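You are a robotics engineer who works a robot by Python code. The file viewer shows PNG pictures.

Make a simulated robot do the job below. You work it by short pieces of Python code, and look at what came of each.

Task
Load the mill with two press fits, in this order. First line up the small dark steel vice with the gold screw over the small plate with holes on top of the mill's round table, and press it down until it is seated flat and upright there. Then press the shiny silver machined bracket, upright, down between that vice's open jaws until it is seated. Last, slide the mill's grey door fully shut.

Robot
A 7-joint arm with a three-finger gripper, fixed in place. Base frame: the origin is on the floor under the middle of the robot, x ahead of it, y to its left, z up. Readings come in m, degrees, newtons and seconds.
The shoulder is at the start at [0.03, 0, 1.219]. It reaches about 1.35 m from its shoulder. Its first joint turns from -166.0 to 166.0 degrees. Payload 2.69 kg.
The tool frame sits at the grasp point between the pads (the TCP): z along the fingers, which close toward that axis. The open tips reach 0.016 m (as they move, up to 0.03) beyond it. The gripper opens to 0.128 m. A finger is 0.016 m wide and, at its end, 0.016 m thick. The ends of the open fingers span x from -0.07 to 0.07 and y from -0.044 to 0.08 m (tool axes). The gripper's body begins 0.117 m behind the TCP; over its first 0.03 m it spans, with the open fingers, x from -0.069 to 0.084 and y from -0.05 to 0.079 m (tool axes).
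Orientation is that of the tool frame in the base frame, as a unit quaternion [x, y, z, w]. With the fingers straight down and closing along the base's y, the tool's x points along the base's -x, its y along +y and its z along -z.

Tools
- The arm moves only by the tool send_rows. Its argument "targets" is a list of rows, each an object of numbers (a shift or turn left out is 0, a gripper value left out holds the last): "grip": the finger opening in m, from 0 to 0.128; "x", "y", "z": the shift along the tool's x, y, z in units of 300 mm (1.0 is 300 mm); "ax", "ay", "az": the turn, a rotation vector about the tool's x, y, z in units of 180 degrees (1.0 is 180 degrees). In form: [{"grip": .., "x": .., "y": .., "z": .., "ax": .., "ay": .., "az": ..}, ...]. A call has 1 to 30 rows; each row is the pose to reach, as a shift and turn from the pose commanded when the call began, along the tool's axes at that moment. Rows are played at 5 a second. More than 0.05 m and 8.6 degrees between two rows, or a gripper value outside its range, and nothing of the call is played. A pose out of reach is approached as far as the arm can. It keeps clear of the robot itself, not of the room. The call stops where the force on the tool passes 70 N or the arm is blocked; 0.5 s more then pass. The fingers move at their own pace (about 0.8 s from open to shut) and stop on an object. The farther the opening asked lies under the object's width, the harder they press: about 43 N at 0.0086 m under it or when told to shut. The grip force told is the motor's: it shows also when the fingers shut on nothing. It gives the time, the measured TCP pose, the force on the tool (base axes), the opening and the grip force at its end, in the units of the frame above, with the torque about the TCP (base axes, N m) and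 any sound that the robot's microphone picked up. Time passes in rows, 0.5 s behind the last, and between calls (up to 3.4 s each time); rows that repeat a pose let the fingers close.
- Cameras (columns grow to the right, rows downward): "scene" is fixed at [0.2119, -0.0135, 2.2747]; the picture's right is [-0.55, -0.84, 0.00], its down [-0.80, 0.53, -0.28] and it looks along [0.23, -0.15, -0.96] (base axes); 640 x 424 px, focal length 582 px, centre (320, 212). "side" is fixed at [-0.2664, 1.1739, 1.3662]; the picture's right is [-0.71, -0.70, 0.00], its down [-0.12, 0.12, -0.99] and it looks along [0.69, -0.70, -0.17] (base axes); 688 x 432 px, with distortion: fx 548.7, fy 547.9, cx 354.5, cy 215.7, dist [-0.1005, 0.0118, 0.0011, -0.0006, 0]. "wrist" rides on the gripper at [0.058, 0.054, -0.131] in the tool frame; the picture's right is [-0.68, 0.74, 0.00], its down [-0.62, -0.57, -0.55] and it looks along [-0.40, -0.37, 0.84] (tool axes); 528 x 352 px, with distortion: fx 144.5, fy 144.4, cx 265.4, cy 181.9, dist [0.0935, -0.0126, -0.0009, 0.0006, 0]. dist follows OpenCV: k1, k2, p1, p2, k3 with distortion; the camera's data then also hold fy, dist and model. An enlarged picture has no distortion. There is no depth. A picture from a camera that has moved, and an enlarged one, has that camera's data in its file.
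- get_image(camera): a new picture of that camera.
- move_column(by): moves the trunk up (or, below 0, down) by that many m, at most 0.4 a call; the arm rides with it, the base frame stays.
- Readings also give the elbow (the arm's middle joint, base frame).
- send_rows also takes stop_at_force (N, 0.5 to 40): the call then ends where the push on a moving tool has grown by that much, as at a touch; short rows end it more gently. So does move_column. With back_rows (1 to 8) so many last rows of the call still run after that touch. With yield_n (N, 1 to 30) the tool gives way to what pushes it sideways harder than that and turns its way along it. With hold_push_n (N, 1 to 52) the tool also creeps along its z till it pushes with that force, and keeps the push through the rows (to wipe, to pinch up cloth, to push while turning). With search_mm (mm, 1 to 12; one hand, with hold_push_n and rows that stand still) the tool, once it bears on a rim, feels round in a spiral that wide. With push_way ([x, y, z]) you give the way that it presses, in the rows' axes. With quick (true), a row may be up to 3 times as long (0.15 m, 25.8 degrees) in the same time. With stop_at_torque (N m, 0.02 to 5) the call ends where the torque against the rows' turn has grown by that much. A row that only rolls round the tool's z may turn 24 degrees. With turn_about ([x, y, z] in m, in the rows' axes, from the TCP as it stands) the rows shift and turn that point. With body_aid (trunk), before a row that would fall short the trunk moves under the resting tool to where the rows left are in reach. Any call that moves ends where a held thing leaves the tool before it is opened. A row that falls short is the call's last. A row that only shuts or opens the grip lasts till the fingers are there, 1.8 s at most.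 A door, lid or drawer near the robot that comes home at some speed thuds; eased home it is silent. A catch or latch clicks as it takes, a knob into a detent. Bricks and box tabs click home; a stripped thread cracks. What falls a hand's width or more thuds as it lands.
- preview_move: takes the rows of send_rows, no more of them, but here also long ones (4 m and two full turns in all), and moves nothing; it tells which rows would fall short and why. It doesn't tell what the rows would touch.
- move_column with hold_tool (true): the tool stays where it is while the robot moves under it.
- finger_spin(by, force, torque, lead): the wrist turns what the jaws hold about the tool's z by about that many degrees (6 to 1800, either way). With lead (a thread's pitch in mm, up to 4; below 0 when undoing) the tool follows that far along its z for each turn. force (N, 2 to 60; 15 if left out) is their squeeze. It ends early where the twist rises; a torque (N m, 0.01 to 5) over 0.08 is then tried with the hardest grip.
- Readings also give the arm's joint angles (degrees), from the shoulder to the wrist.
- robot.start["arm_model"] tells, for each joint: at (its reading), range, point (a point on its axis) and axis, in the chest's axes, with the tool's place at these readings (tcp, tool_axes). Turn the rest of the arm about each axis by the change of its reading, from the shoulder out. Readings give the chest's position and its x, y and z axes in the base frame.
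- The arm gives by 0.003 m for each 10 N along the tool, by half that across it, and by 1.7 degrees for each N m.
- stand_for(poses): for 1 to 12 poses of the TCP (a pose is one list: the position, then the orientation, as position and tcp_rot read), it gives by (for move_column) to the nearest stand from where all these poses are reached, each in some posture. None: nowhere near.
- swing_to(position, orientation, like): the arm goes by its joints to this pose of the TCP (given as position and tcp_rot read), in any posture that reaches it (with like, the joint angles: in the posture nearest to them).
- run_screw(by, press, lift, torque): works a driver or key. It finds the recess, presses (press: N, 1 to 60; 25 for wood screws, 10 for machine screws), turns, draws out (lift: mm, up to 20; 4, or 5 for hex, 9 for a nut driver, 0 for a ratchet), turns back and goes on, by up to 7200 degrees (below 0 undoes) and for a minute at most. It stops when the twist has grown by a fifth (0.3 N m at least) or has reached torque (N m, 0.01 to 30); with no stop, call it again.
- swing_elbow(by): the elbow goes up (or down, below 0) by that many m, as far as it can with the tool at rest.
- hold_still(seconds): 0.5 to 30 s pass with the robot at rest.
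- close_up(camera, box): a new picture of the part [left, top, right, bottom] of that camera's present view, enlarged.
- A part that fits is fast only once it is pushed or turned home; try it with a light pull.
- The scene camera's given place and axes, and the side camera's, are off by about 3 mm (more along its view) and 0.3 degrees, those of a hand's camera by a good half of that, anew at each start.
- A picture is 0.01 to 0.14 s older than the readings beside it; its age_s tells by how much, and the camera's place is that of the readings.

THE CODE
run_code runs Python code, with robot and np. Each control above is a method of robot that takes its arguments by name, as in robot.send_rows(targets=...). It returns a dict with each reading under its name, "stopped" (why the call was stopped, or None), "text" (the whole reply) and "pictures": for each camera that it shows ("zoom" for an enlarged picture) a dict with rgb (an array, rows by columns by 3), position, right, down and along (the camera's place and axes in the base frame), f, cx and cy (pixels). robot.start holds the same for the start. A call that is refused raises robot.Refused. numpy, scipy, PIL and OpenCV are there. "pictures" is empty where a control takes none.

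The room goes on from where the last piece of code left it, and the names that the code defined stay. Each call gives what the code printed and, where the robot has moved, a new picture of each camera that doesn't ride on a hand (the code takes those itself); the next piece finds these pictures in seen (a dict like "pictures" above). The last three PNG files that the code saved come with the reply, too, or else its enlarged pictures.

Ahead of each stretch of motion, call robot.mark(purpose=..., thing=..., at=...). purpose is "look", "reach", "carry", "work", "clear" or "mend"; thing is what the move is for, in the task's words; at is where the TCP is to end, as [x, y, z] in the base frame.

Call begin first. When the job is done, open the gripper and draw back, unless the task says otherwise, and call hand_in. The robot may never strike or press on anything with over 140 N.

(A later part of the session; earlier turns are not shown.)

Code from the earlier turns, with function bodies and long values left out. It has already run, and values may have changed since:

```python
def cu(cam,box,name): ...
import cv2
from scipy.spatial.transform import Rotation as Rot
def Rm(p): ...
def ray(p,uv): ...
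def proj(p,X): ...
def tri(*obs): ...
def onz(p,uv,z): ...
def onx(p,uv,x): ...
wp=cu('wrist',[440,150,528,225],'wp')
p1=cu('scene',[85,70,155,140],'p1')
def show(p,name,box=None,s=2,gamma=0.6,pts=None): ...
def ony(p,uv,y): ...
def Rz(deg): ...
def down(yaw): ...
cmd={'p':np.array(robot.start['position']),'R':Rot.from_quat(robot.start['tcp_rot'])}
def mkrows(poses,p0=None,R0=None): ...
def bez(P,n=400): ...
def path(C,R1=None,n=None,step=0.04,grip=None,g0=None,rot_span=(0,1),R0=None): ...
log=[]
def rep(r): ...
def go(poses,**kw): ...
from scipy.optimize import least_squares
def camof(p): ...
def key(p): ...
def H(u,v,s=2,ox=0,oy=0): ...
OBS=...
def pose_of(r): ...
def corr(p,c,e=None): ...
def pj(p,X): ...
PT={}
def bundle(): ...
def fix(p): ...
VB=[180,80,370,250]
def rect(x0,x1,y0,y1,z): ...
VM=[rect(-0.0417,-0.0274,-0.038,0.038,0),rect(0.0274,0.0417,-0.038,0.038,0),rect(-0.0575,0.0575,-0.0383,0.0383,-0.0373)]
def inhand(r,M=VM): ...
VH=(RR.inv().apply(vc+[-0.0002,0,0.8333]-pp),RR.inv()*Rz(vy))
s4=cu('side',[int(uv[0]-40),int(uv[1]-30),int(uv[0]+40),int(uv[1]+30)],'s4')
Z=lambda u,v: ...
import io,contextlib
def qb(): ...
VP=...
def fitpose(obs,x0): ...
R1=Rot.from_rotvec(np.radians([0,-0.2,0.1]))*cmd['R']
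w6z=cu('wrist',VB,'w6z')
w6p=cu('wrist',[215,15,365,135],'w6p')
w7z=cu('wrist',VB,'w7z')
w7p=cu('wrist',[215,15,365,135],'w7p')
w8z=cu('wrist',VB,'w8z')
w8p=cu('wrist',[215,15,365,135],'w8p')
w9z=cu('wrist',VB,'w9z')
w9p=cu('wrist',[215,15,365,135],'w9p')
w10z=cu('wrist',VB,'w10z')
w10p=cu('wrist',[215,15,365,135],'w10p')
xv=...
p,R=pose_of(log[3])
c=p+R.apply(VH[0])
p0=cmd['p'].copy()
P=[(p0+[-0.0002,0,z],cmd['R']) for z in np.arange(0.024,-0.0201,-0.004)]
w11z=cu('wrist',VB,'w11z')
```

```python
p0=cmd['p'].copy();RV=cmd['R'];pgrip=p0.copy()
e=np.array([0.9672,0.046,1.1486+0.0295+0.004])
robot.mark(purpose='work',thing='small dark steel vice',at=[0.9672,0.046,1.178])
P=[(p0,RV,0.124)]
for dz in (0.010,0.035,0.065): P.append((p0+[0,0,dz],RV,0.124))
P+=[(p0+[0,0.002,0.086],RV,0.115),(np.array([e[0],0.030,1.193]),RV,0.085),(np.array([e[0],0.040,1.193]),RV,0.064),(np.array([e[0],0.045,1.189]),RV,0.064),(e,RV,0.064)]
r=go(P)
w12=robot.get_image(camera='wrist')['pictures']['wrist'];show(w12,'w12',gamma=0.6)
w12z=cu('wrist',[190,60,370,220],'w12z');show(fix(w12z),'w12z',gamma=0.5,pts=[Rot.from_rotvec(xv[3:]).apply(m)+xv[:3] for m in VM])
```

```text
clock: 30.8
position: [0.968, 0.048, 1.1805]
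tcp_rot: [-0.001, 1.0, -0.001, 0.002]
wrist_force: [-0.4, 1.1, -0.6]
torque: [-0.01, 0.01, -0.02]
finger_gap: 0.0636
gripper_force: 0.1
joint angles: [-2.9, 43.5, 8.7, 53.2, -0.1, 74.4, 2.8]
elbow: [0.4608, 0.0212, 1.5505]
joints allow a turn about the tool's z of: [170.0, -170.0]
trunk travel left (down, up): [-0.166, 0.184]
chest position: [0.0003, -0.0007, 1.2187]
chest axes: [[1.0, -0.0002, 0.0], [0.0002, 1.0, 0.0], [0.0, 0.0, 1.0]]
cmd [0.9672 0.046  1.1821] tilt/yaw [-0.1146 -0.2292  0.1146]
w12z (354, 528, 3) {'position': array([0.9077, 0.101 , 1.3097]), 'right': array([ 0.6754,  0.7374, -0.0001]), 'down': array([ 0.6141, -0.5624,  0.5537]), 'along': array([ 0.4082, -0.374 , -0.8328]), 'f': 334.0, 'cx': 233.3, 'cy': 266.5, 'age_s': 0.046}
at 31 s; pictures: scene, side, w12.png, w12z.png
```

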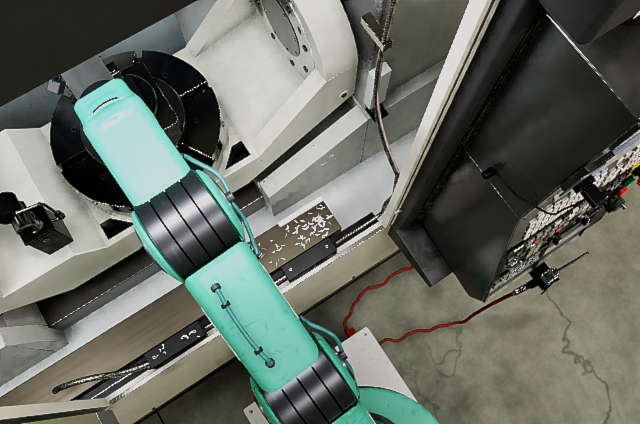

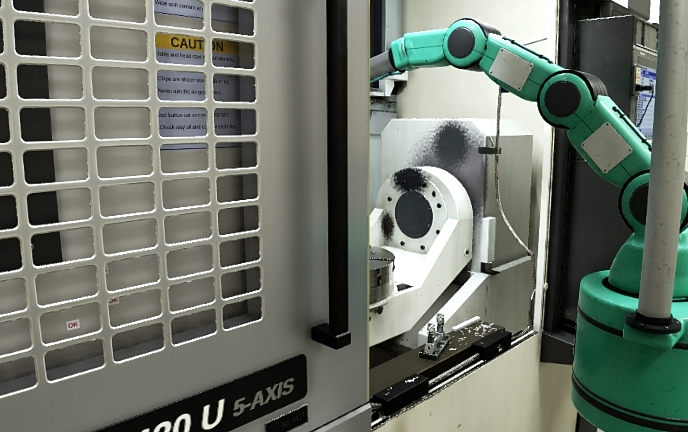

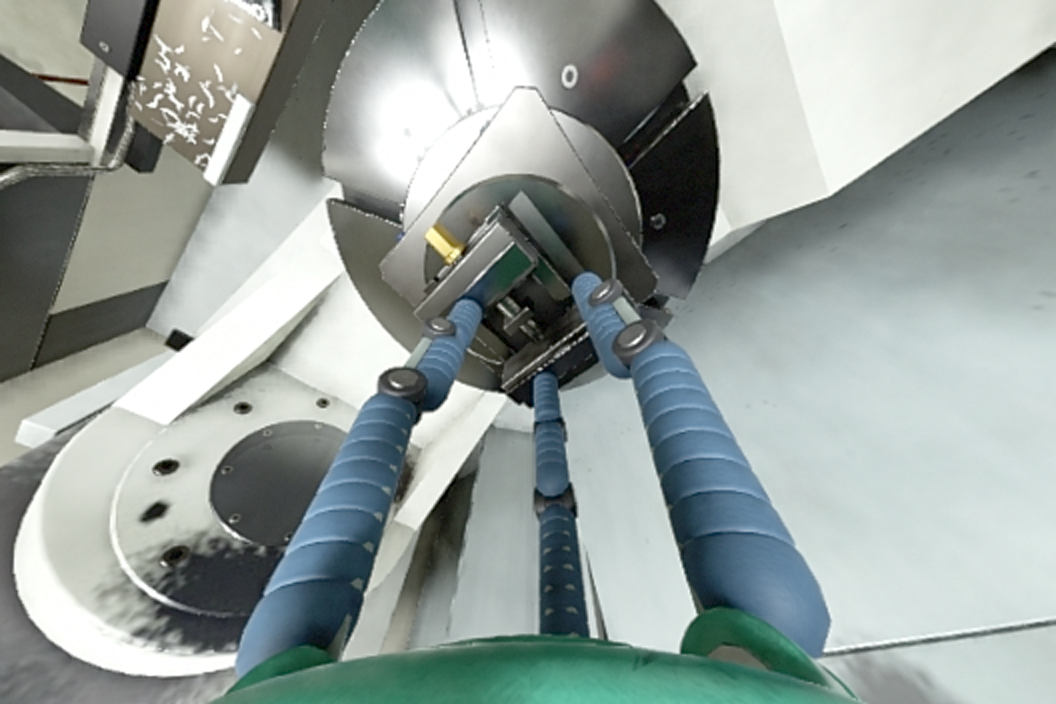

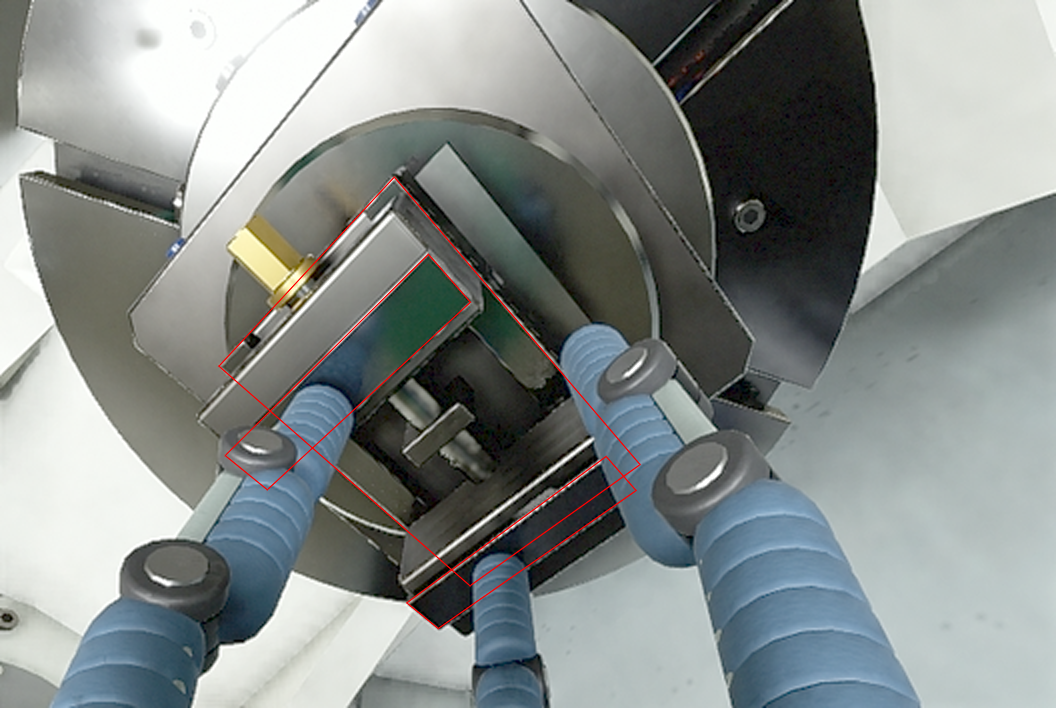

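```python
RB=[210,85,300,145]
w12r=cu('wrist',RB,'w12r');show(w12r,'w12r',gamma=0.5)
p0=cmd['p'].copy();ptop=p0.copy()
r=go([(p0+[-max(z-0.003,0)*0.12,0,-z],RV) for z in (0.003,0.007,0.013,0.019,0.025,0.030,0.034,0.036,0.036,0.036)])
w13z=cu('wrist',[190,60,370,220],'w13z');show(fix(w13z),'w13z',gamma=0.5,pts=[Rot.from_rotvec(xv[3:]).apply(m)+xv[:3] for m in VM])
w13r=cu('wrist',RB,'w13r');show(w13r,'w13r',gamma=0.5)
```

```text
w12r (354, 528, 3) {'position': array([0.9077, 0.101 , 1.3097]), 'right': array([ 0.6754,  0.7374, -0.0001]), 'down': array([ 0.6141, -0.5624,  0.5537]), 'along': array([ 0.4082, -0.374 , -0.8328]), 'f': 860.9, 'cx': 324.1, 'cy': 562.8, 'age_s': 0.046}
clock: 32.9
position: [0.9642, 0.0473, 1.1785]
tcp_rot: [-0.004, 1.0, -0.015, 0.003]
wrist_force: [2.4, 2.4, 53.5]
mean force: [1.92, 1.92, 53.12]
torque: [-0.99, 0.66, 0.16]
finger_gap: 0.0651
gripper_force: 7.3
joint angles: [-3.4, 43.6, 8.9, 53.3, -1.8, 74.2, 3.4]
elbow: [0.4642, 0.0263, 1.5517]
joints allow a turn about the tool's z of: [170.0, -170.0]
trunk travel left (down, up): [-0.166, 0.184]
chest position: [-0.0031, -0.0001, 1.219]
chest axes: [[1.0, -0.0002, 0.0022], [0.0002, 1.0, -0.0001], [-0.0022, 0.0001, 1.0]]
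cmd [0.9632 0.046  1.1461] tilt/yaw [-1.7187 -0.3437  0.4583]
w13z (354, 528, 3) {'position': array([0.9047, 0.1028, 1.3057]), 'right': array([ 0.6709,  0.7413, -0.0172]), 'down': array([ 0.6169, -0.5451,  0.5677]), 'along': array([ 0.4114, -0.3916, -0.823 ]), 'f': 334.0, 'cx': 233.3, 'cy': 266.5, 'age_s': 0.021}
w13r (354, 528, 3) {'position': array([0.9047, 0.1028, 1.3057]), 'right': array([ 0.6709,  0.7413, -0.0172]), 'down': array([ 0.6169, -0.5451,  0.5677]), 'along': array([ 0.4114, -0.3916, -0.823 ]), 'f': 860.9, 'cx': 324.1, 'cy': 562.8, 'age_s': 0.021}
at 33 s; pictures: scene, side, w12r.png, w13z.png, w13r.png
```

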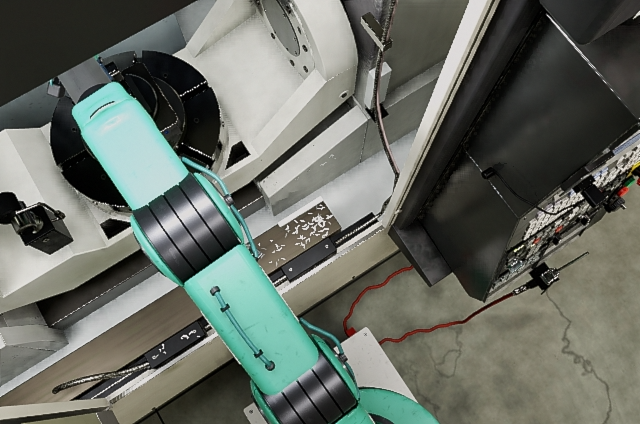

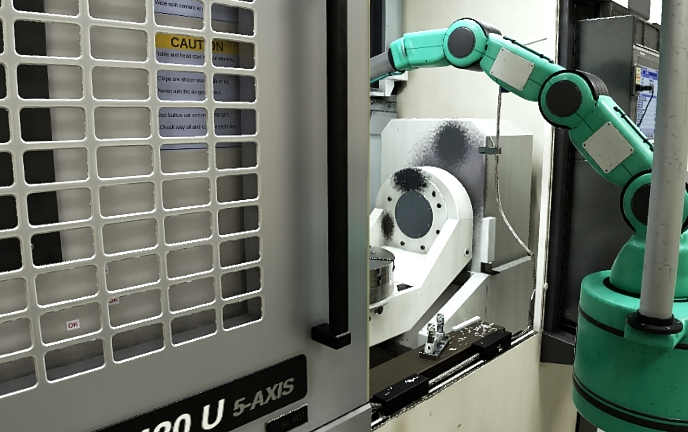

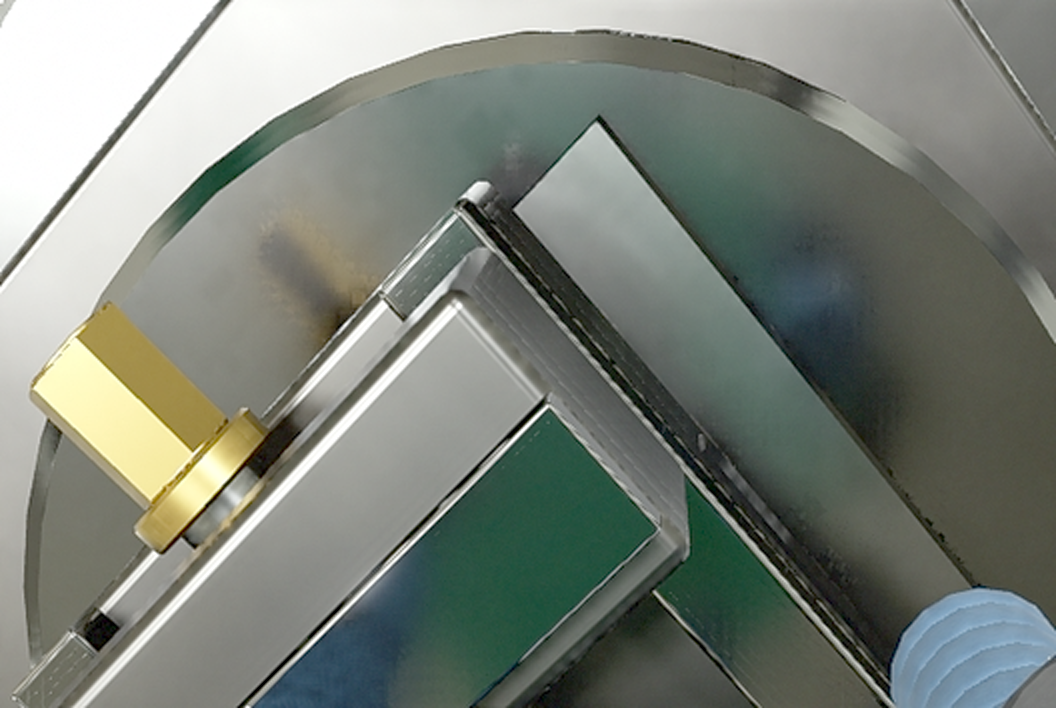

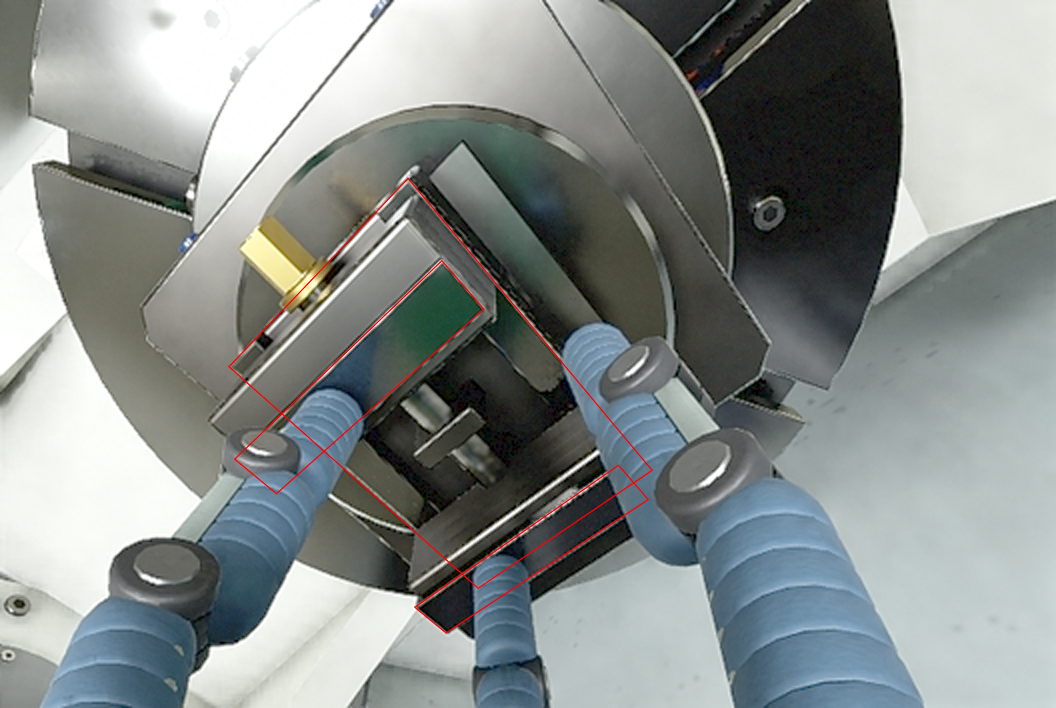

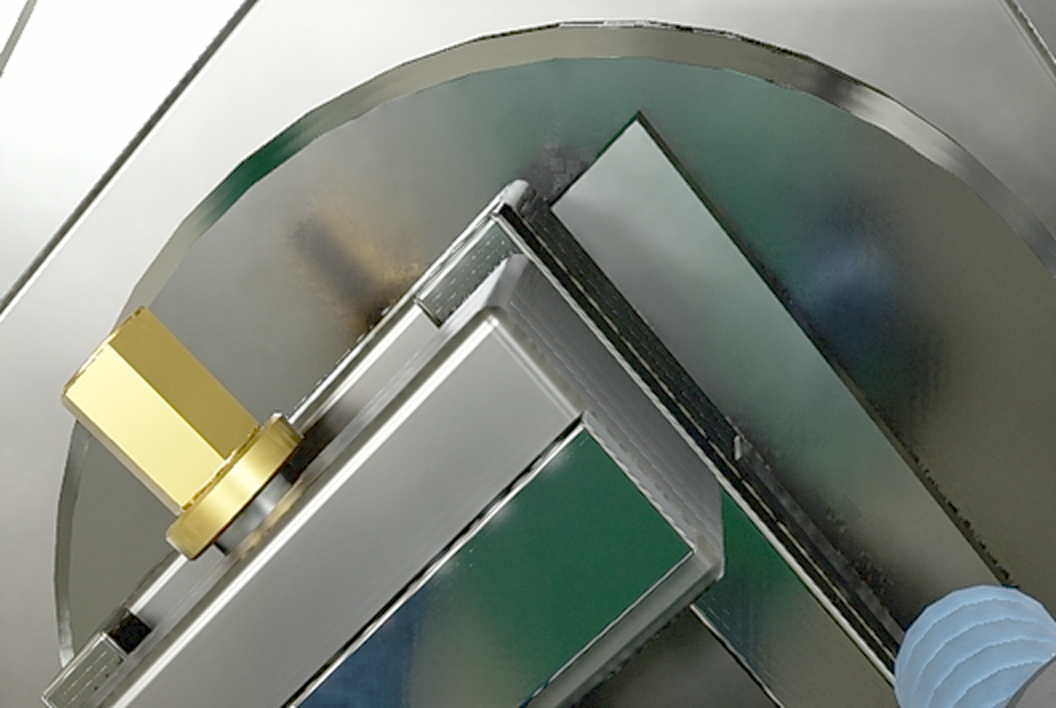

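```python
p0=ptop
P=[(p0+[-max(z-0.003,0)*0.11,0,-z],RV,0.064) for z in (0.040,0.041,0.041,0.034,0.018,0.002)]
g=np.array([0.9668,0.0188,1.106])
P+=[(np.array([0.967,0.042,1.187]),RV,0.085),(np.array([0.967,0.031,1.187]),RV,0.110),(np.array([0.9668,0.022,1.185]),RV,0.126),(np.array([0.9668,0.019,1.181]),RV,0.126)]
P+=[(g+[0,0,z],RV,0.126) for z in (0.068,0.055,0.036,0.017,0.005,0)]
robot.mark(purpose='work',thing='small dark steel vice',at=g.tolist())
r=go(P)
w14z=cu('wrist',VB,'w14z');show(fix(w14z),'w14z',gamma=0.5,pts=[Rot.from_rotvec(xv[3:]).apply(m)+xv[:3] for m in VM])
w14p=cu('wrist',[215,15,365,135],'w14p');show(fix(w14p),'w14p',gamma=0.7)
```

```text
clock: 36.6
position: [0.9662, 0.0194, 1.1061]
tcp_rot: [0.001, 1.0, -0.001, 0.0]
wrist_force: [0.0, 0.4, 0.0]
torque: [-0.01, -0.03, 0.01]
finger_gap: 0.1261
gripper_force: 0.1
joint angles: [-1.2, 44.3, 11.8, 55.5, -0.1, 68.4, 1.4]
elbow: [0.4757, 0.0083, 1.5328]
joints allow a turn about the tool's z of: [170.0, -170.0]
trunk travel left (down, up): [-0.166, 0.184]
chest position: [-0.0003, -0.0002, 1.2194]
chest axes: [[1.0, -0.0002, -0.0001], [0.0002, 1.0, 0.0], [0.0001, 0.0, 1.0]]
cmd [0.9668 0.0188 1.106 ] tilt/yaw [-0.1146  0.     -0.1146]
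w14z (354, 528, 3) {'position': array([0.908 , 0.0739, 1.2366]), 'right': array([ 0.6779,  0.7351, -0.0033]), 'down': array([ 0.6162, -0.5658,  0.5478]), 'along': array([ 0.4008, -0.3733, -0.8366]), 'f': 310.8, 'cx': 245.4, 'cy': 210.2, 'age_s': 0.047}
w14p (354, 528, 3) {'position': array([0.908 , 0.0739, 1.2366]), 'right': array([ 0.6779,  0.7351, -0.0033]), 'down': array([ 0.6162, -0.5658,  0.5478]), 'along': array([ 0.4008, -0.3733, -0.8366]), 'f': 473.8, 'cx': 189.1, 'cy': 500.7, 'age_s': 0.047}
at 37 s; pictures: scene, side, w14z.png, w14p.png
```

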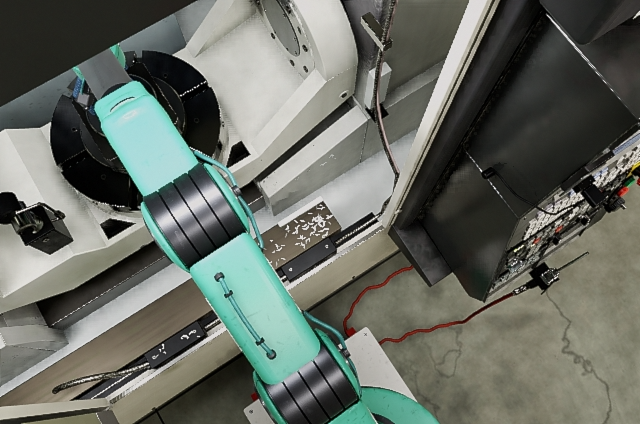

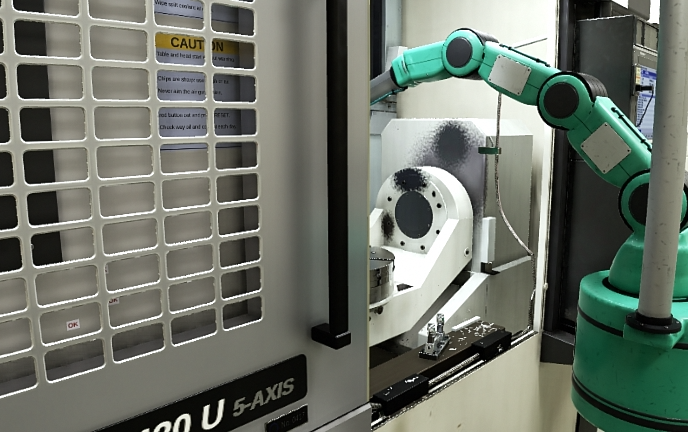

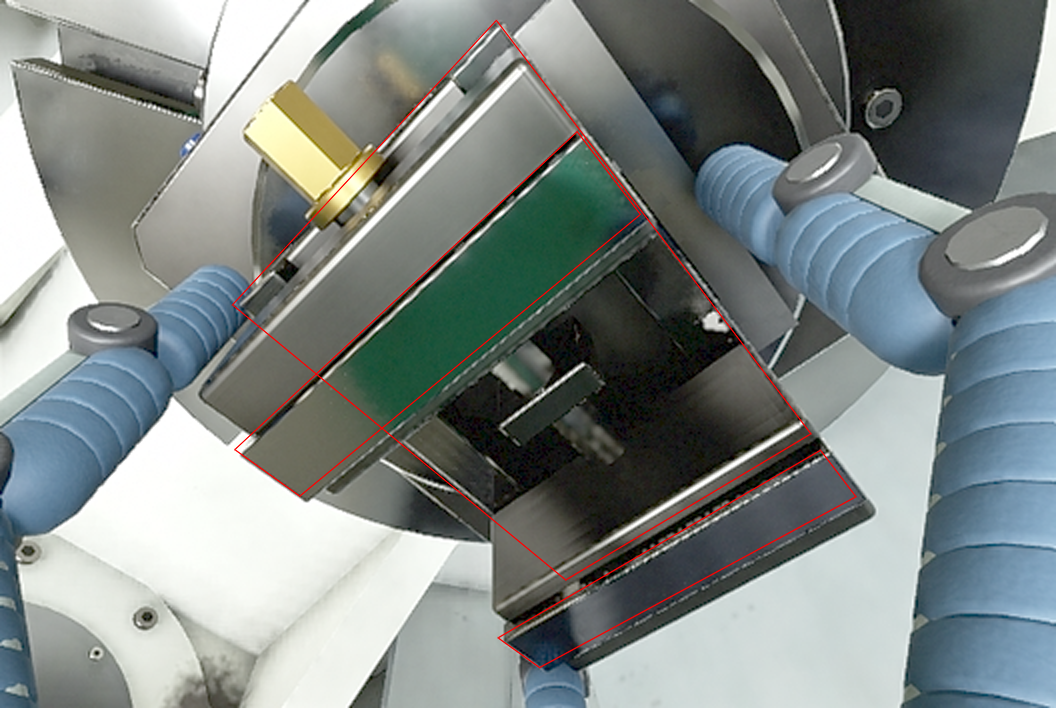

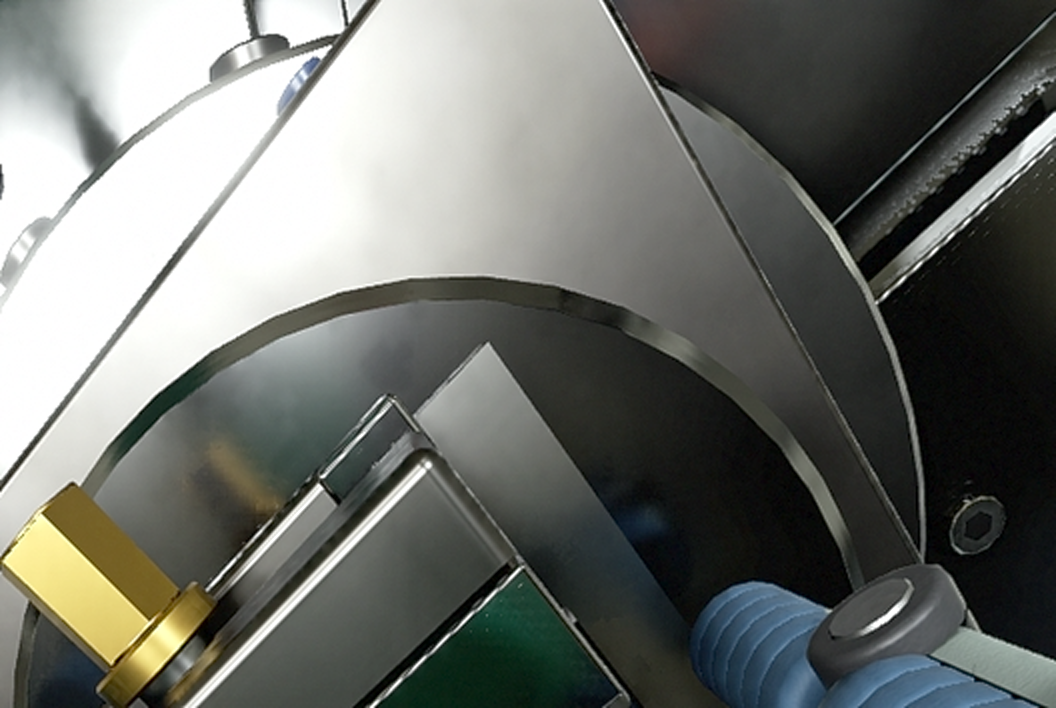

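```python
g=cmd['p'].copy()
r=go([(g,RV,0.09)]+[(g+[0.1*z,0,z],RV,0.09) for z in (0.004,0.009,0.012,0.012,0.012)])
w15p=cu('wrist',[215,15,365,135],'w15p');show(fix(w15p),'w15p',gamma=0.7)
w15z=cu('wrist',VB,'w15z');show(fix(w15z),'w15z',gamma=0.5)
```

```text
clock: 38.3
position: [0.9667, 0.0193, 1.1058]
tcp_rot: [0.0, 1.0, -0.001, -0.002]
wrist_force: [-6.7, 1.3, -17.5]
mean force: [-5.03, 0.76, -18.85]
torque: [0.04, -0.14, 0.02]
finger_gap: 0.1076
gripper_force: 42.7
joint angles: [-1.2, 44.4, 11.8, 55.4, -0.2, 68.6, 1.3]
elbow: [0.4757, 0.0083, 1.5328]
joints allow a turn about the tool's z of: [170.0, -170.0]
trunk travel left (down, up): [-0.166, 0.184]
chest position: [0.001, 0.0001, 1.2183]
chest axes: [[1.0, -0.0002, -0.0008], [0.0002, 1.0, -0.0001], [0.0008, 0.0001, 1.0]]
cmd [0.968  0.0188 1.118 ] tilt/yaw [-0.1146  0.2292  0.    ]
w15p (354, 528, 3) {'position': array([0.9081, 0.0742, 1.2361]), 'right': array([ 0.6769,  0.7361, -0.0053]), 'down': array([ 0.6173, -0.5637,  0.5488]), 'along': array([ 0.401 , -0.3748, -0.8359]), 'f': 473.8, 'cx': 189.1, 'cy': 500.7, 'age_s': 0.034}
w15z (354, 528, 3) {'position': array([0.9081, 0.0742, 1.2361]), 'right': array([ 0.6769,  0.7361, -0.0053]), 'down': array([ 0.6173, -0.5637,  0.5488]), 'along': array([ 0.401 , -0.3748, -0.8359]), 'f': 310.8, 'cx': 245.4, 'cy': 210.2, 'age_s': 0.034}
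at 38 s; pictures: scene, side, w15p.png, w15z.png
```

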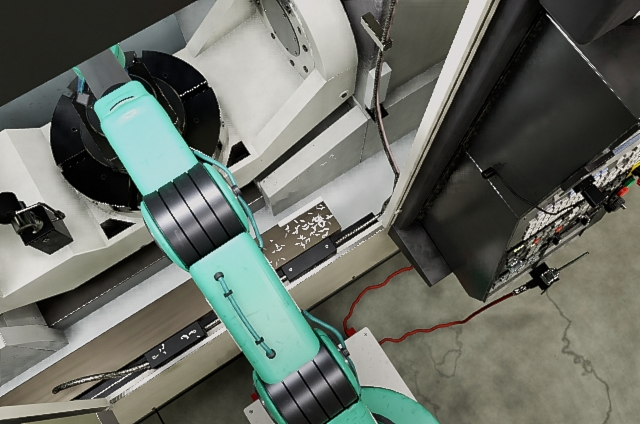

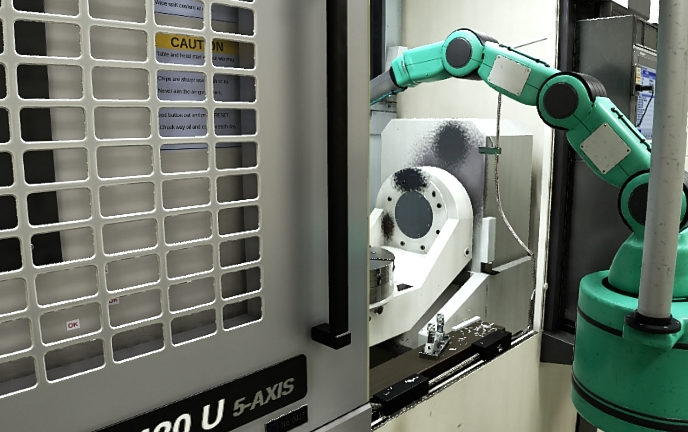

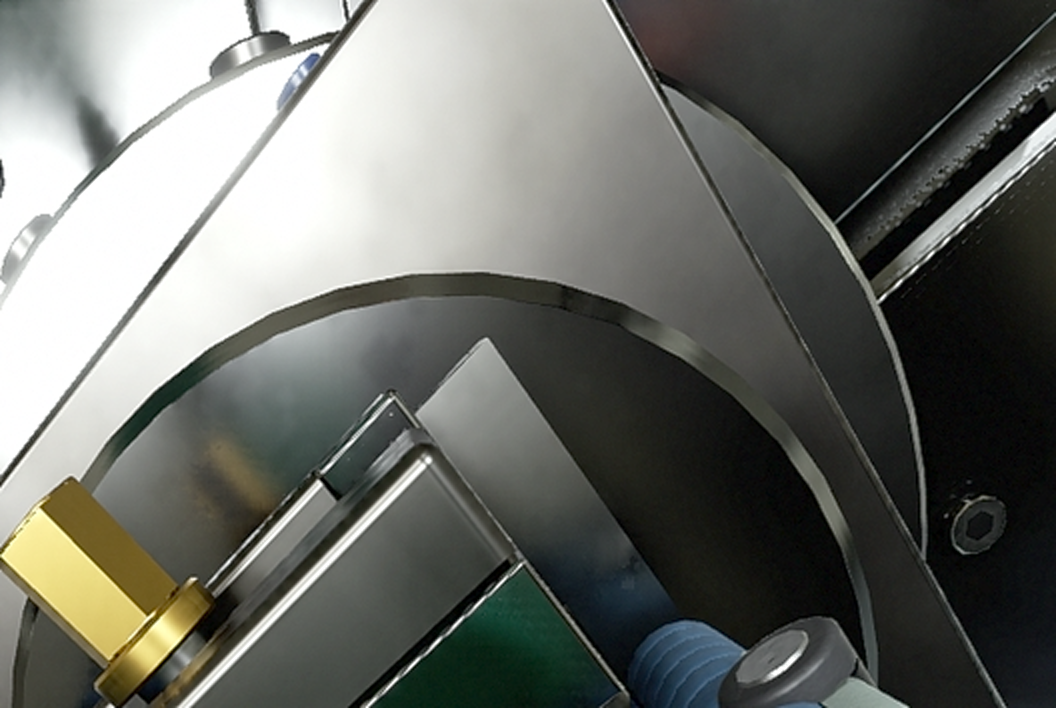

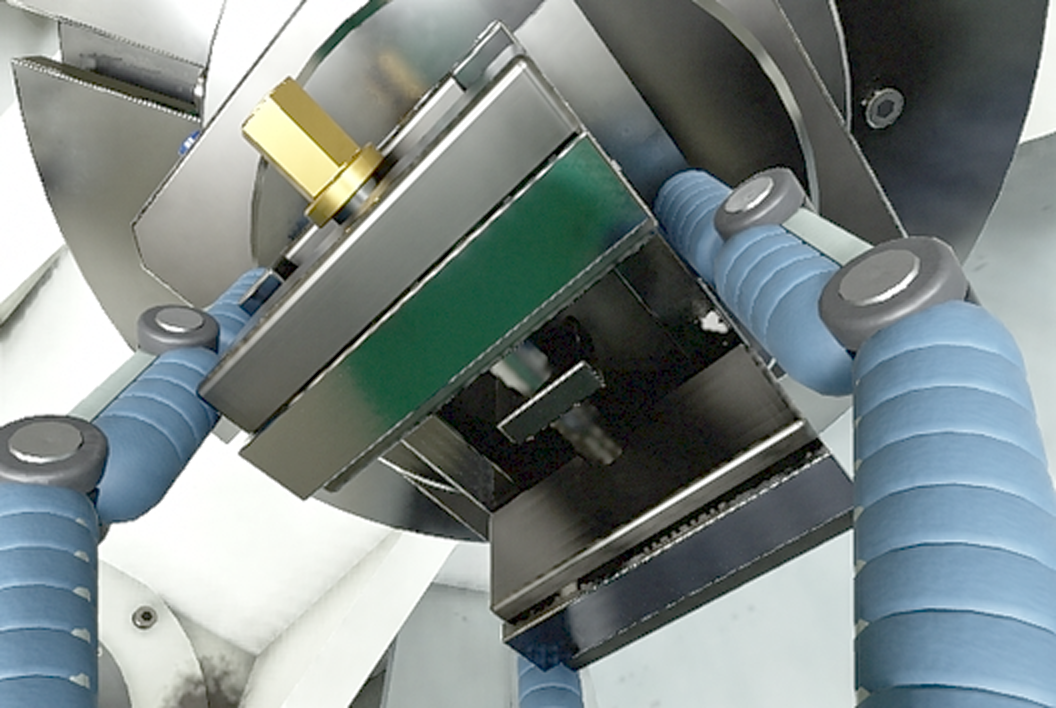

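```python
r=go([(g+[0.0008,0,z],RV,0.09) for z in (0.015,0.0175,0.0185,0.0185,0.0185,0.0185)])
w16p=cu('wrist',[215,15,365,135],'w16p');show(fix(w16p),'w16p',gamma=0.7)
w16z=cu('wrist',VB,'w16z');show(fix(w16z),'w16z',gamma=0.5)
```

```text
clock: 39.6
position: [0.9657, 0.0197, 1.1103]
tcp_rot: [-0.001, 1.0, -0.008, -0.007]
wrist_force: [-4.4, 0.0, -24.7]
mean force: [-4.82, -0.22, -25.53]
torque: [-0.39, 0.1, 0.05]
finger_gap: 0.1076
gripper_force: 43.1
joint angles: [-1.4, 44.7, 11.4, 54.9, -0.9, 69.7, 1.8]
elbow: [0.4785, 0.0113, 1.5326]
joints allow a turn about the tool's z of: [170.0, -170.0]
trunk travel left (down, up): [-0.166, 0.184]
chest position: [0.0015, 0.0001, 1.2183]
chest axes: [[1.0, -0.0002, -0.0011], [0.0002, 1.0, -0.0001], [0.0011, 0.0001, 1.0]]
cmd [0.9676 0.0188 1.1245] tilt/yaw [-0.9167  0.8021  0.1146]
w16p (354, 528, 3) {'position': array([0.9098, 0.0752, 1.2395]), 'right': array([ 0.6771,  0.7356, -0.0199]), 'down': array([ 0.6225, -0.5581,  0.5486]), 'along': array([ 0.3925, -0.3839, -0.8358]), 'f': 473.8, 'cx': 189.1, 'cy': 500.7, 'age_s': 0.037}
w16z (354, 528, 3) {'position': array([0.9098, 0.0752, 1.2395]), 'right': array([ 0.6771,  0.7356, -0.0199]), 'down': array([ 0.6225, -0.5581,  0.5486]), 'along': array([ 0.3925, -0.3839, -0.8358]), 'f': 310.8, 'cx': 245.4, 'cy': 210.2, 'age_s': 0.037}
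at 40 s; pictures: scene, side, w16p.png, w16z.png
```

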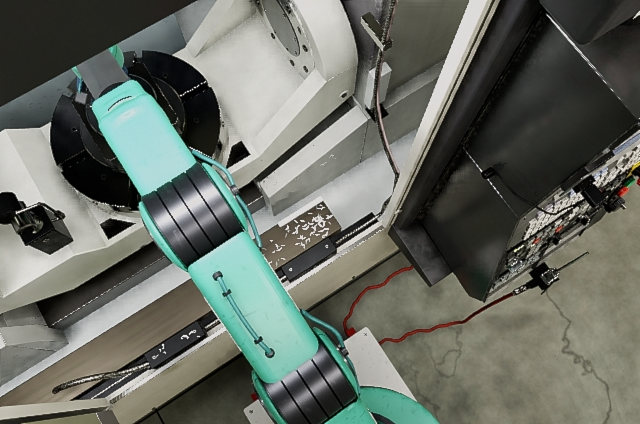

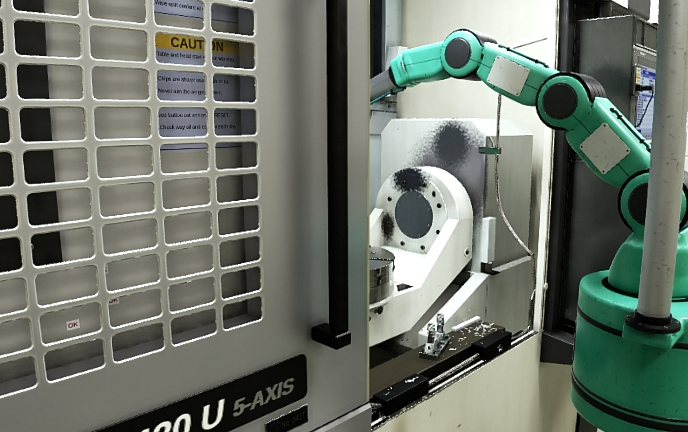

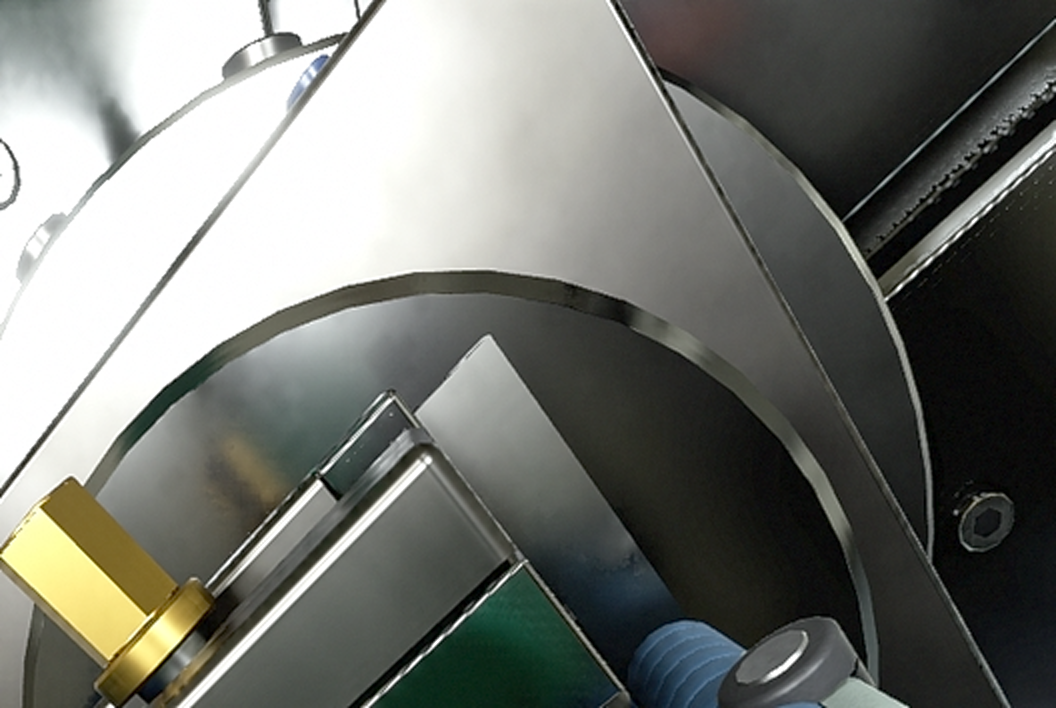

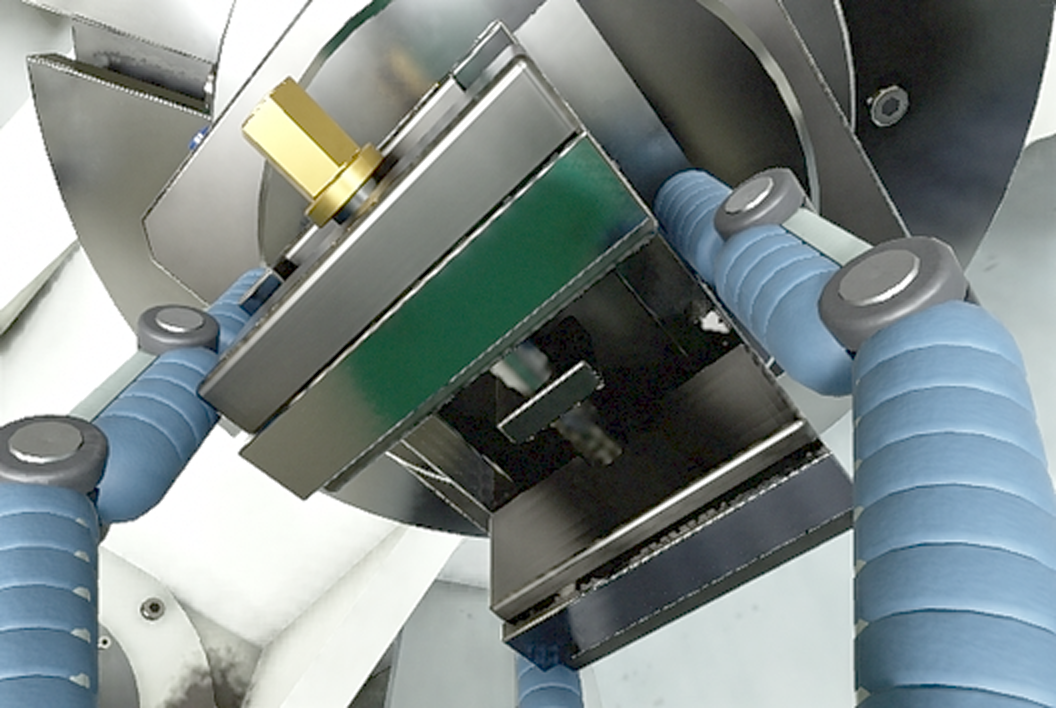

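```python
from scipy.ndimage import map_coordinates
def lum(p): return cv2.GaussianBlur(np.sqrt(p['rgb'].astype(float).mean(2)/255+0.01),(0,0),0.7)
def pjN(p,X):
    c=X-p['position'];z=c@p['along'];return np.stack([p['cx']+p['f']*(c@p['right'])/z,p['cy']+p['f']*(c@p['down'])/z],1)
def xf(x,M,c): return Rot.from_rotvec(x[3:]).apply(M-c)+c+x[:3]
def mkedges(specs):
    E=[]
    for i,(p,a,b,z,n) in specs:
        A=onz(fix(p),H(*a),z);B=onz(fix(p),H(*b),z)
        for k in range(n): E.append((i,A+(B-A)*k/n,A+(B-A)*(k+1)/n))
    return E
def prof(L,p,A,B,o):
    uv=pjN(p,np.array([A,B]));t=uv[1]-uv[0];nn=np.array([-t[1],t[0]])/np.linalg.norm(t)
    G=uv[0]+np.linspace(0,1,15)[:,None,None]*t+o[None,:,None]*nn-0.5
    return np.gradient(map_coordinates(L,[G[...,1],G[...,0]],order=1,mode='nearest').mean(0)),nn,uv.mean(0)
def track(E,ref,tg,c,x0):
    Lr=[lum(p) for p in ref];Lt=[lum(p) for p in tg];F=[fix(p) for p in ref];x=np.array(x0,float)
    o=np.arange(-4,4.01,0.1);R=[prof(Lr[i],F[i],A,B,o)[0] for i,A,B in E]
    for W in (7,3,1.5,1.0):
        o2=np.arange(-4-W,4.01+W,0.1);ob=[]
        for (i,A,B),r in zip(E,R):
            AB=xf(x,np.array([A,B]),c);t,nn,m=prof(Lt[i],F[i],AB[0],AB[1],o2)
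            cc=np.correlate(t,r,'valid')/np.sqrt(np.convolve(t*t,np.ones(len(r)),'valid')*(r@r)+1e-12)
            k=cc.argmax()
            if cc[k]>0.7: ob.append((i,A,B,nn,m@nn+(k*0.1-W)))
        s=least_squares(lambda x:np.array([pjN(F[i],xf(x,np.array([A,B]),c)).mean(0)@nn-d for i,A,B,nn,d in ob]),x,x_scale=1e-3,loss='cauchy',f_scale=max(0.15,W/8));x=s.x
    return x,len(ob),np.median(np.abs(s.fun))
ref=(w14p,w14z);zt=1.1486
ES=mkedges([(0,(w14p,(428,402),(478,350),1.0776,3)),(0,(w14p,(496,355),(680,610),1.0776,8)),(0,(w14p,(20,470),(265,135),1.0385,5)),(0,(w14p,(612,15),(900,530),1.0385,6)),
(1,(w14z,(140,220),(178,172),1.0385,2)),(1,(w14z,(135,235),(143,265),1.0385,2)),(1,(w14z,(150,276),(172,296),1.0385,1)),(1,(w14z,(345,503),(400,523),0.955,1)),(1,(w14z,(20,90),(40,170),0.955,1)),(1,(w14z,(1040,30),(1022,130),0.955,1))])
EV=mkedges([(0,(w14p,(325,465),(383,400),zt-0.0373,3)),(0,(w14p,(225,575),(310,480),zt-0.048,3)),(0,(w14p,(396,400),(420,432),zt-0.0373,1)),(0,(w14p,(445,460),(520,555),zt-0.005,3)),(0,(w14p,(535,575),(620,685),zt,2)),
(1,(w14z,(255,446),(575,143),zt,8)),(1,(w14z,(248,460),(302,497),zt,2)),(1,(w14z,(205,404),(250,436),zt-0.005,2)),(1,(w14z,(515,636),(820,455),zt,8)),(1,(w14z,(508,645),(540,668),zt,1)),(1,(w14z,(515,612),(795,425),zt-0.005,5)),(1,(w14z,(215,385),(510,72),zt-0.005,5))])
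cV=np.array([0.9664,0.0343,1.0776])
def init(pairs,c):
    ob=[(fix(ref[i]),onz(fix(ref[i]),H(*a),z),H(*b)) for i,a,z,b in pairs]
    return least_squares(lambda x:np.r_[np.concatenate([pj(F,xf(x,X,c))-uv for F,X,uv in ob]),x[3:]*30],np.zeros(6),x_scale=1e-3).x
SA=[(0,(486,342),1.0776),(0,(977,525),0.961),(1,(133,227),1.0385),(1,(144,271),1.0385),(1,(12,62),0.955)]
VA=[(0,(389,394),zt-0.0373),(1,(583,136),zt),(1,(241,455),zt),(1,(308,501),zt),(1,(504,641),zt),(1,(827,452),zt)]
SETS={'w6':((w6p,w6z),[(486,331),(974,522),(133,221),(144,264),(11,58)],[(382,377),(574,119),(233,441),(299,488),(498,630),(820,440)]),
'w7':((w7p,w7z),[(483,331),(966,521),(127,223),(138,267),(5,59)],[(384,376),(579,119),(236,441),(302,488),(501,630),(824,440)]),
'w8':((w8p,w8z),[(482,330),(961,521),(123,226),(135,268),(0,58)],[(386,377),(582,121),(237,444),(303,490),(502,631),(826,441)]),
'w9':((w9p,w9z),[(483,327),(972,519),(112,230),(124,277),(-9,60)],[(386,373),(589,123),(223,464),(294,514),(504,655),(841,459)]),
'w10':((w10p,w10z),[(487,328),(984,524),(124,224),(135,270),(5,58)],[(382,373),(582,123),(219,463),(290,513),(499,655),(836,461)]),
'w15':((w15p,w15z),[(486,338),(978,523),(132,224),(143,267),(11,59)],[(389,390),(583,133),(239,453),(306,499),(503,639),(827,450)]),
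'w16':((w16p,w16z),[(490,334),(986,521),(141,219),(152,261),(27,57)],[(389,390),(583,133),(239,453),(306,499),(503,639),(827,450)])}
def relpose(tg,sb,vb):
    xs,ns,es=track(ES,ref,tg,cV,init([a+(b,) for a,b in zip(SA,sb)],cV))
    xw,nv,ev=track(EV,ref,tg,cV,init([a+(b,) for a,b in zip(VA,vb)],cV))
    Rs=Rot.from_rotvec(xs[3:]).inv()
    return (Rs.apply(xw[:3]-xs[:3])*1000).round(2),(Rs*Rot.from_rotvec(xw[3:])).as_rotvec(degrees=True).round(2),ns,nv,es.round(2),ev.round(2)
for k,v in SETS.items(): print(k,*relpose(*v))
```

```text
w6 [-0.78 -0.68  0.1 ] [-0.03 -0.09 -0.18] 30 43 0.02 0.01
w7 [-0.59 -0.39  0.03] [-0.03 -0.03 -0.17] 29 43 0.01 0.02
w8 [-0.57 -0.37  0.01] [-0.02 -0.03 -0.17] 30 43 0.02 0.05
w9 [-0.65 -0.33  0.02] [-0.03 -0.02 -0.35] 30 43 0.01 0.08
w10 [-0.87 -0.61  2.29] [-0.31  0.22 -0.16] 30 43 0.03 0.08
w15 [ 0.08 -0.19  0.1 ] [-0.06  0.07 -0.18] 30 43 0.02 0.01
w16 [ 0.08 -0.82  3.15] [-0.75  0.54 -0.17] 30 42 0.01 0.02
at 40 s; pictures: none, as the robot has not moved
```

```python
def initcam(tgp):
    a=fix(ref[0]);b=fix(tgp);Q=Rm(a)@Rm(b).T
    return np.r_[Q@(cV-b['position'])+a['position']-cV,Rot.from_matrix(Q).as_rotvec()]
xw16=track(EV,ref,SETS['w16'][0],cV,init([a+(b,) for a,b in zip(VA,SETS['w16'][2])],cV))[0]
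def relnow(held=True):
    with contextlib.redirect_stdout(io.StringIO()):
        tg=(cu('wrist',[215,15,365,135],'tp'),cu('wrist',VB,'tz'))
    x0=initcam(tg[0]);xs,ns,es=track(ES,ref,tg,cV,x0)
    xw,nv,ev=track(EV,ref,tg,cV,xw16 if held else xs)
    Rs=Rot.from_rotvec(xs[3:]).inv()
    out=(Rs.apply(xw[:3]-xs[:3])*1000).round(2),(Rs*Rot.from_rotvec(xw[3:])).as_rotvec(degrees=True).round(2)
    print(*out,ns,nv,es.round(2),ev.round(2));return out
robot.mark(purpose='mend',thing='small dark steel vice',at=[0.9655,0.019,1.106])
p0=cmd['p'].copy();R2=Rot.from_rotvec(np.radians([0.75,-0.4,0.15]))*cmd['R']
r=go(path(bez([p0,p0+[-0.0016,0.0002,0.01],p0+[-0.0016,0.0002,0.035]]),R2,n=5))
o=relnow()
```

```text
clock: 41.8
position: [0.9661, 0.0205, 1.1582]
tcp_rot: [0.0, 1.0, 0.006, 0.002]
wrist_force: [0.1, -0.1, -25.1]
torque: [-0.39, 0.0, -0.02]
finger_gap: 0.1076
gripper_force: 42.5
joint angles: [-1.1, 42.8, 10.2, 54.6, 0.6, 72.0, 0.9]
elbow: [0.4607, 0.0067, 1.5503]
joints allow a turn about the tool's z of: [170.0, -170.0]
trunk travel left (down, up): [-0.166, 0.184]
chest position: [0.0025, -0.0004, 1.2191]
chest axes: [[1.0, -0.0002, -0.0014], [0.0002, 1.0, -0.0001], [0.0014, 0.0001, 1.0]]
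cmd [0.966  0.019  1.1595] tilt/yaw [ 0.6875 -0.2292  0.    ]
[ 0.12  1.71 53.29] [ 0.72 -0.54 -0.13] 29 43 0.12 0.04
at 42 s; pictures: scene, side, tp.png, tz.png
```

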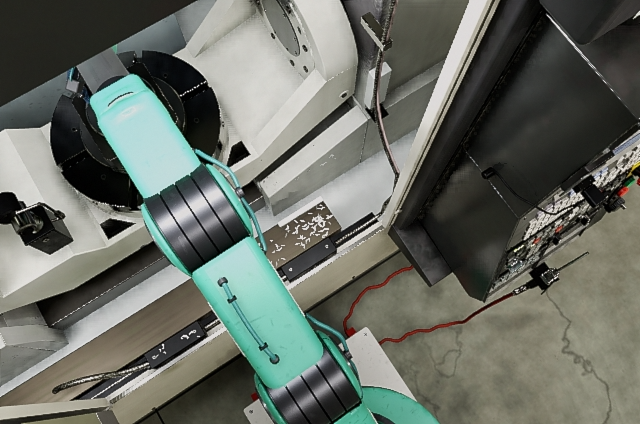

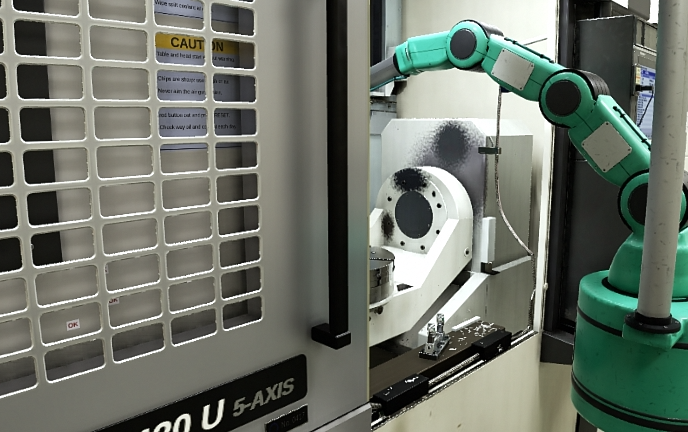

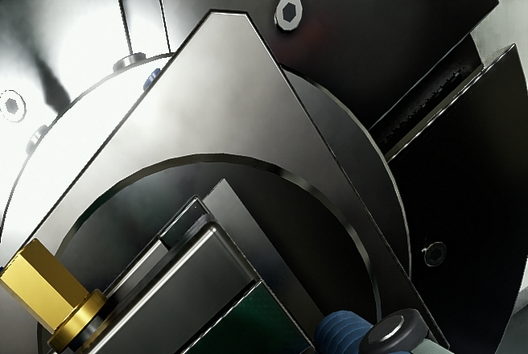

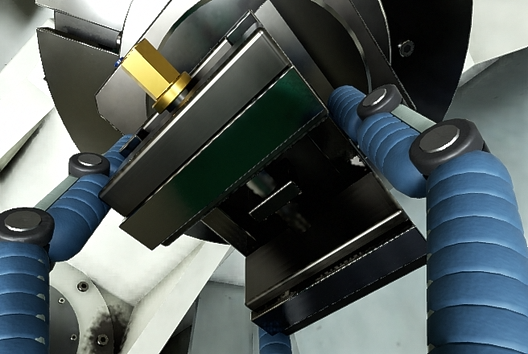

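```python
p0=cmd['p'].copy();R2=Rot.from_rotvec(np.radians([-0.68,0.5,0.1]))*cmd['R']
r=go(path(bez([p0,p0+[-0.0005,-0.0013,-0.034]]),R2,n=6))
o=relnow()
```

```text
clock: 43.5
position: [0.965, 0.0191, 1.1243]
tcp_rot: [-0.005, 1.0, 0.002, -0.002]
wrist_force: [0.5, 0.5, -25.0]
torque: [-0.36, 0.03, -0.01]
finger_gap: 0.1076
gripper_force: 42.8
joint angles: [-1.0, 43.6, 11.3, 55.3, 0.2, 69.9, 0.5]
elbow: [0.4721, 0.0082, 1.5383]
joints allow a turn about the tool's z of: [170.0, -170.0]
trunk travel left (down, up): [-0.166, 0.184]
chest position: [0.0025, -0.0004, 1.2191]
chest axes: [[1.0, -0.0002, -0.0015], [0.0002, 1.0, -0.0001], [0.0015, 0.0001, 1.0]]
cmd [0.9655 0.0177 1.1255] tilt/yaw [0.2292 0.2292 0.573 ]
[-1.2  -1.52 19.2 ] [0.36 0.07 0.32] 29 43 0.09 0.01
at 43 s; pictures: scene, side, tp.png, tz.png
```

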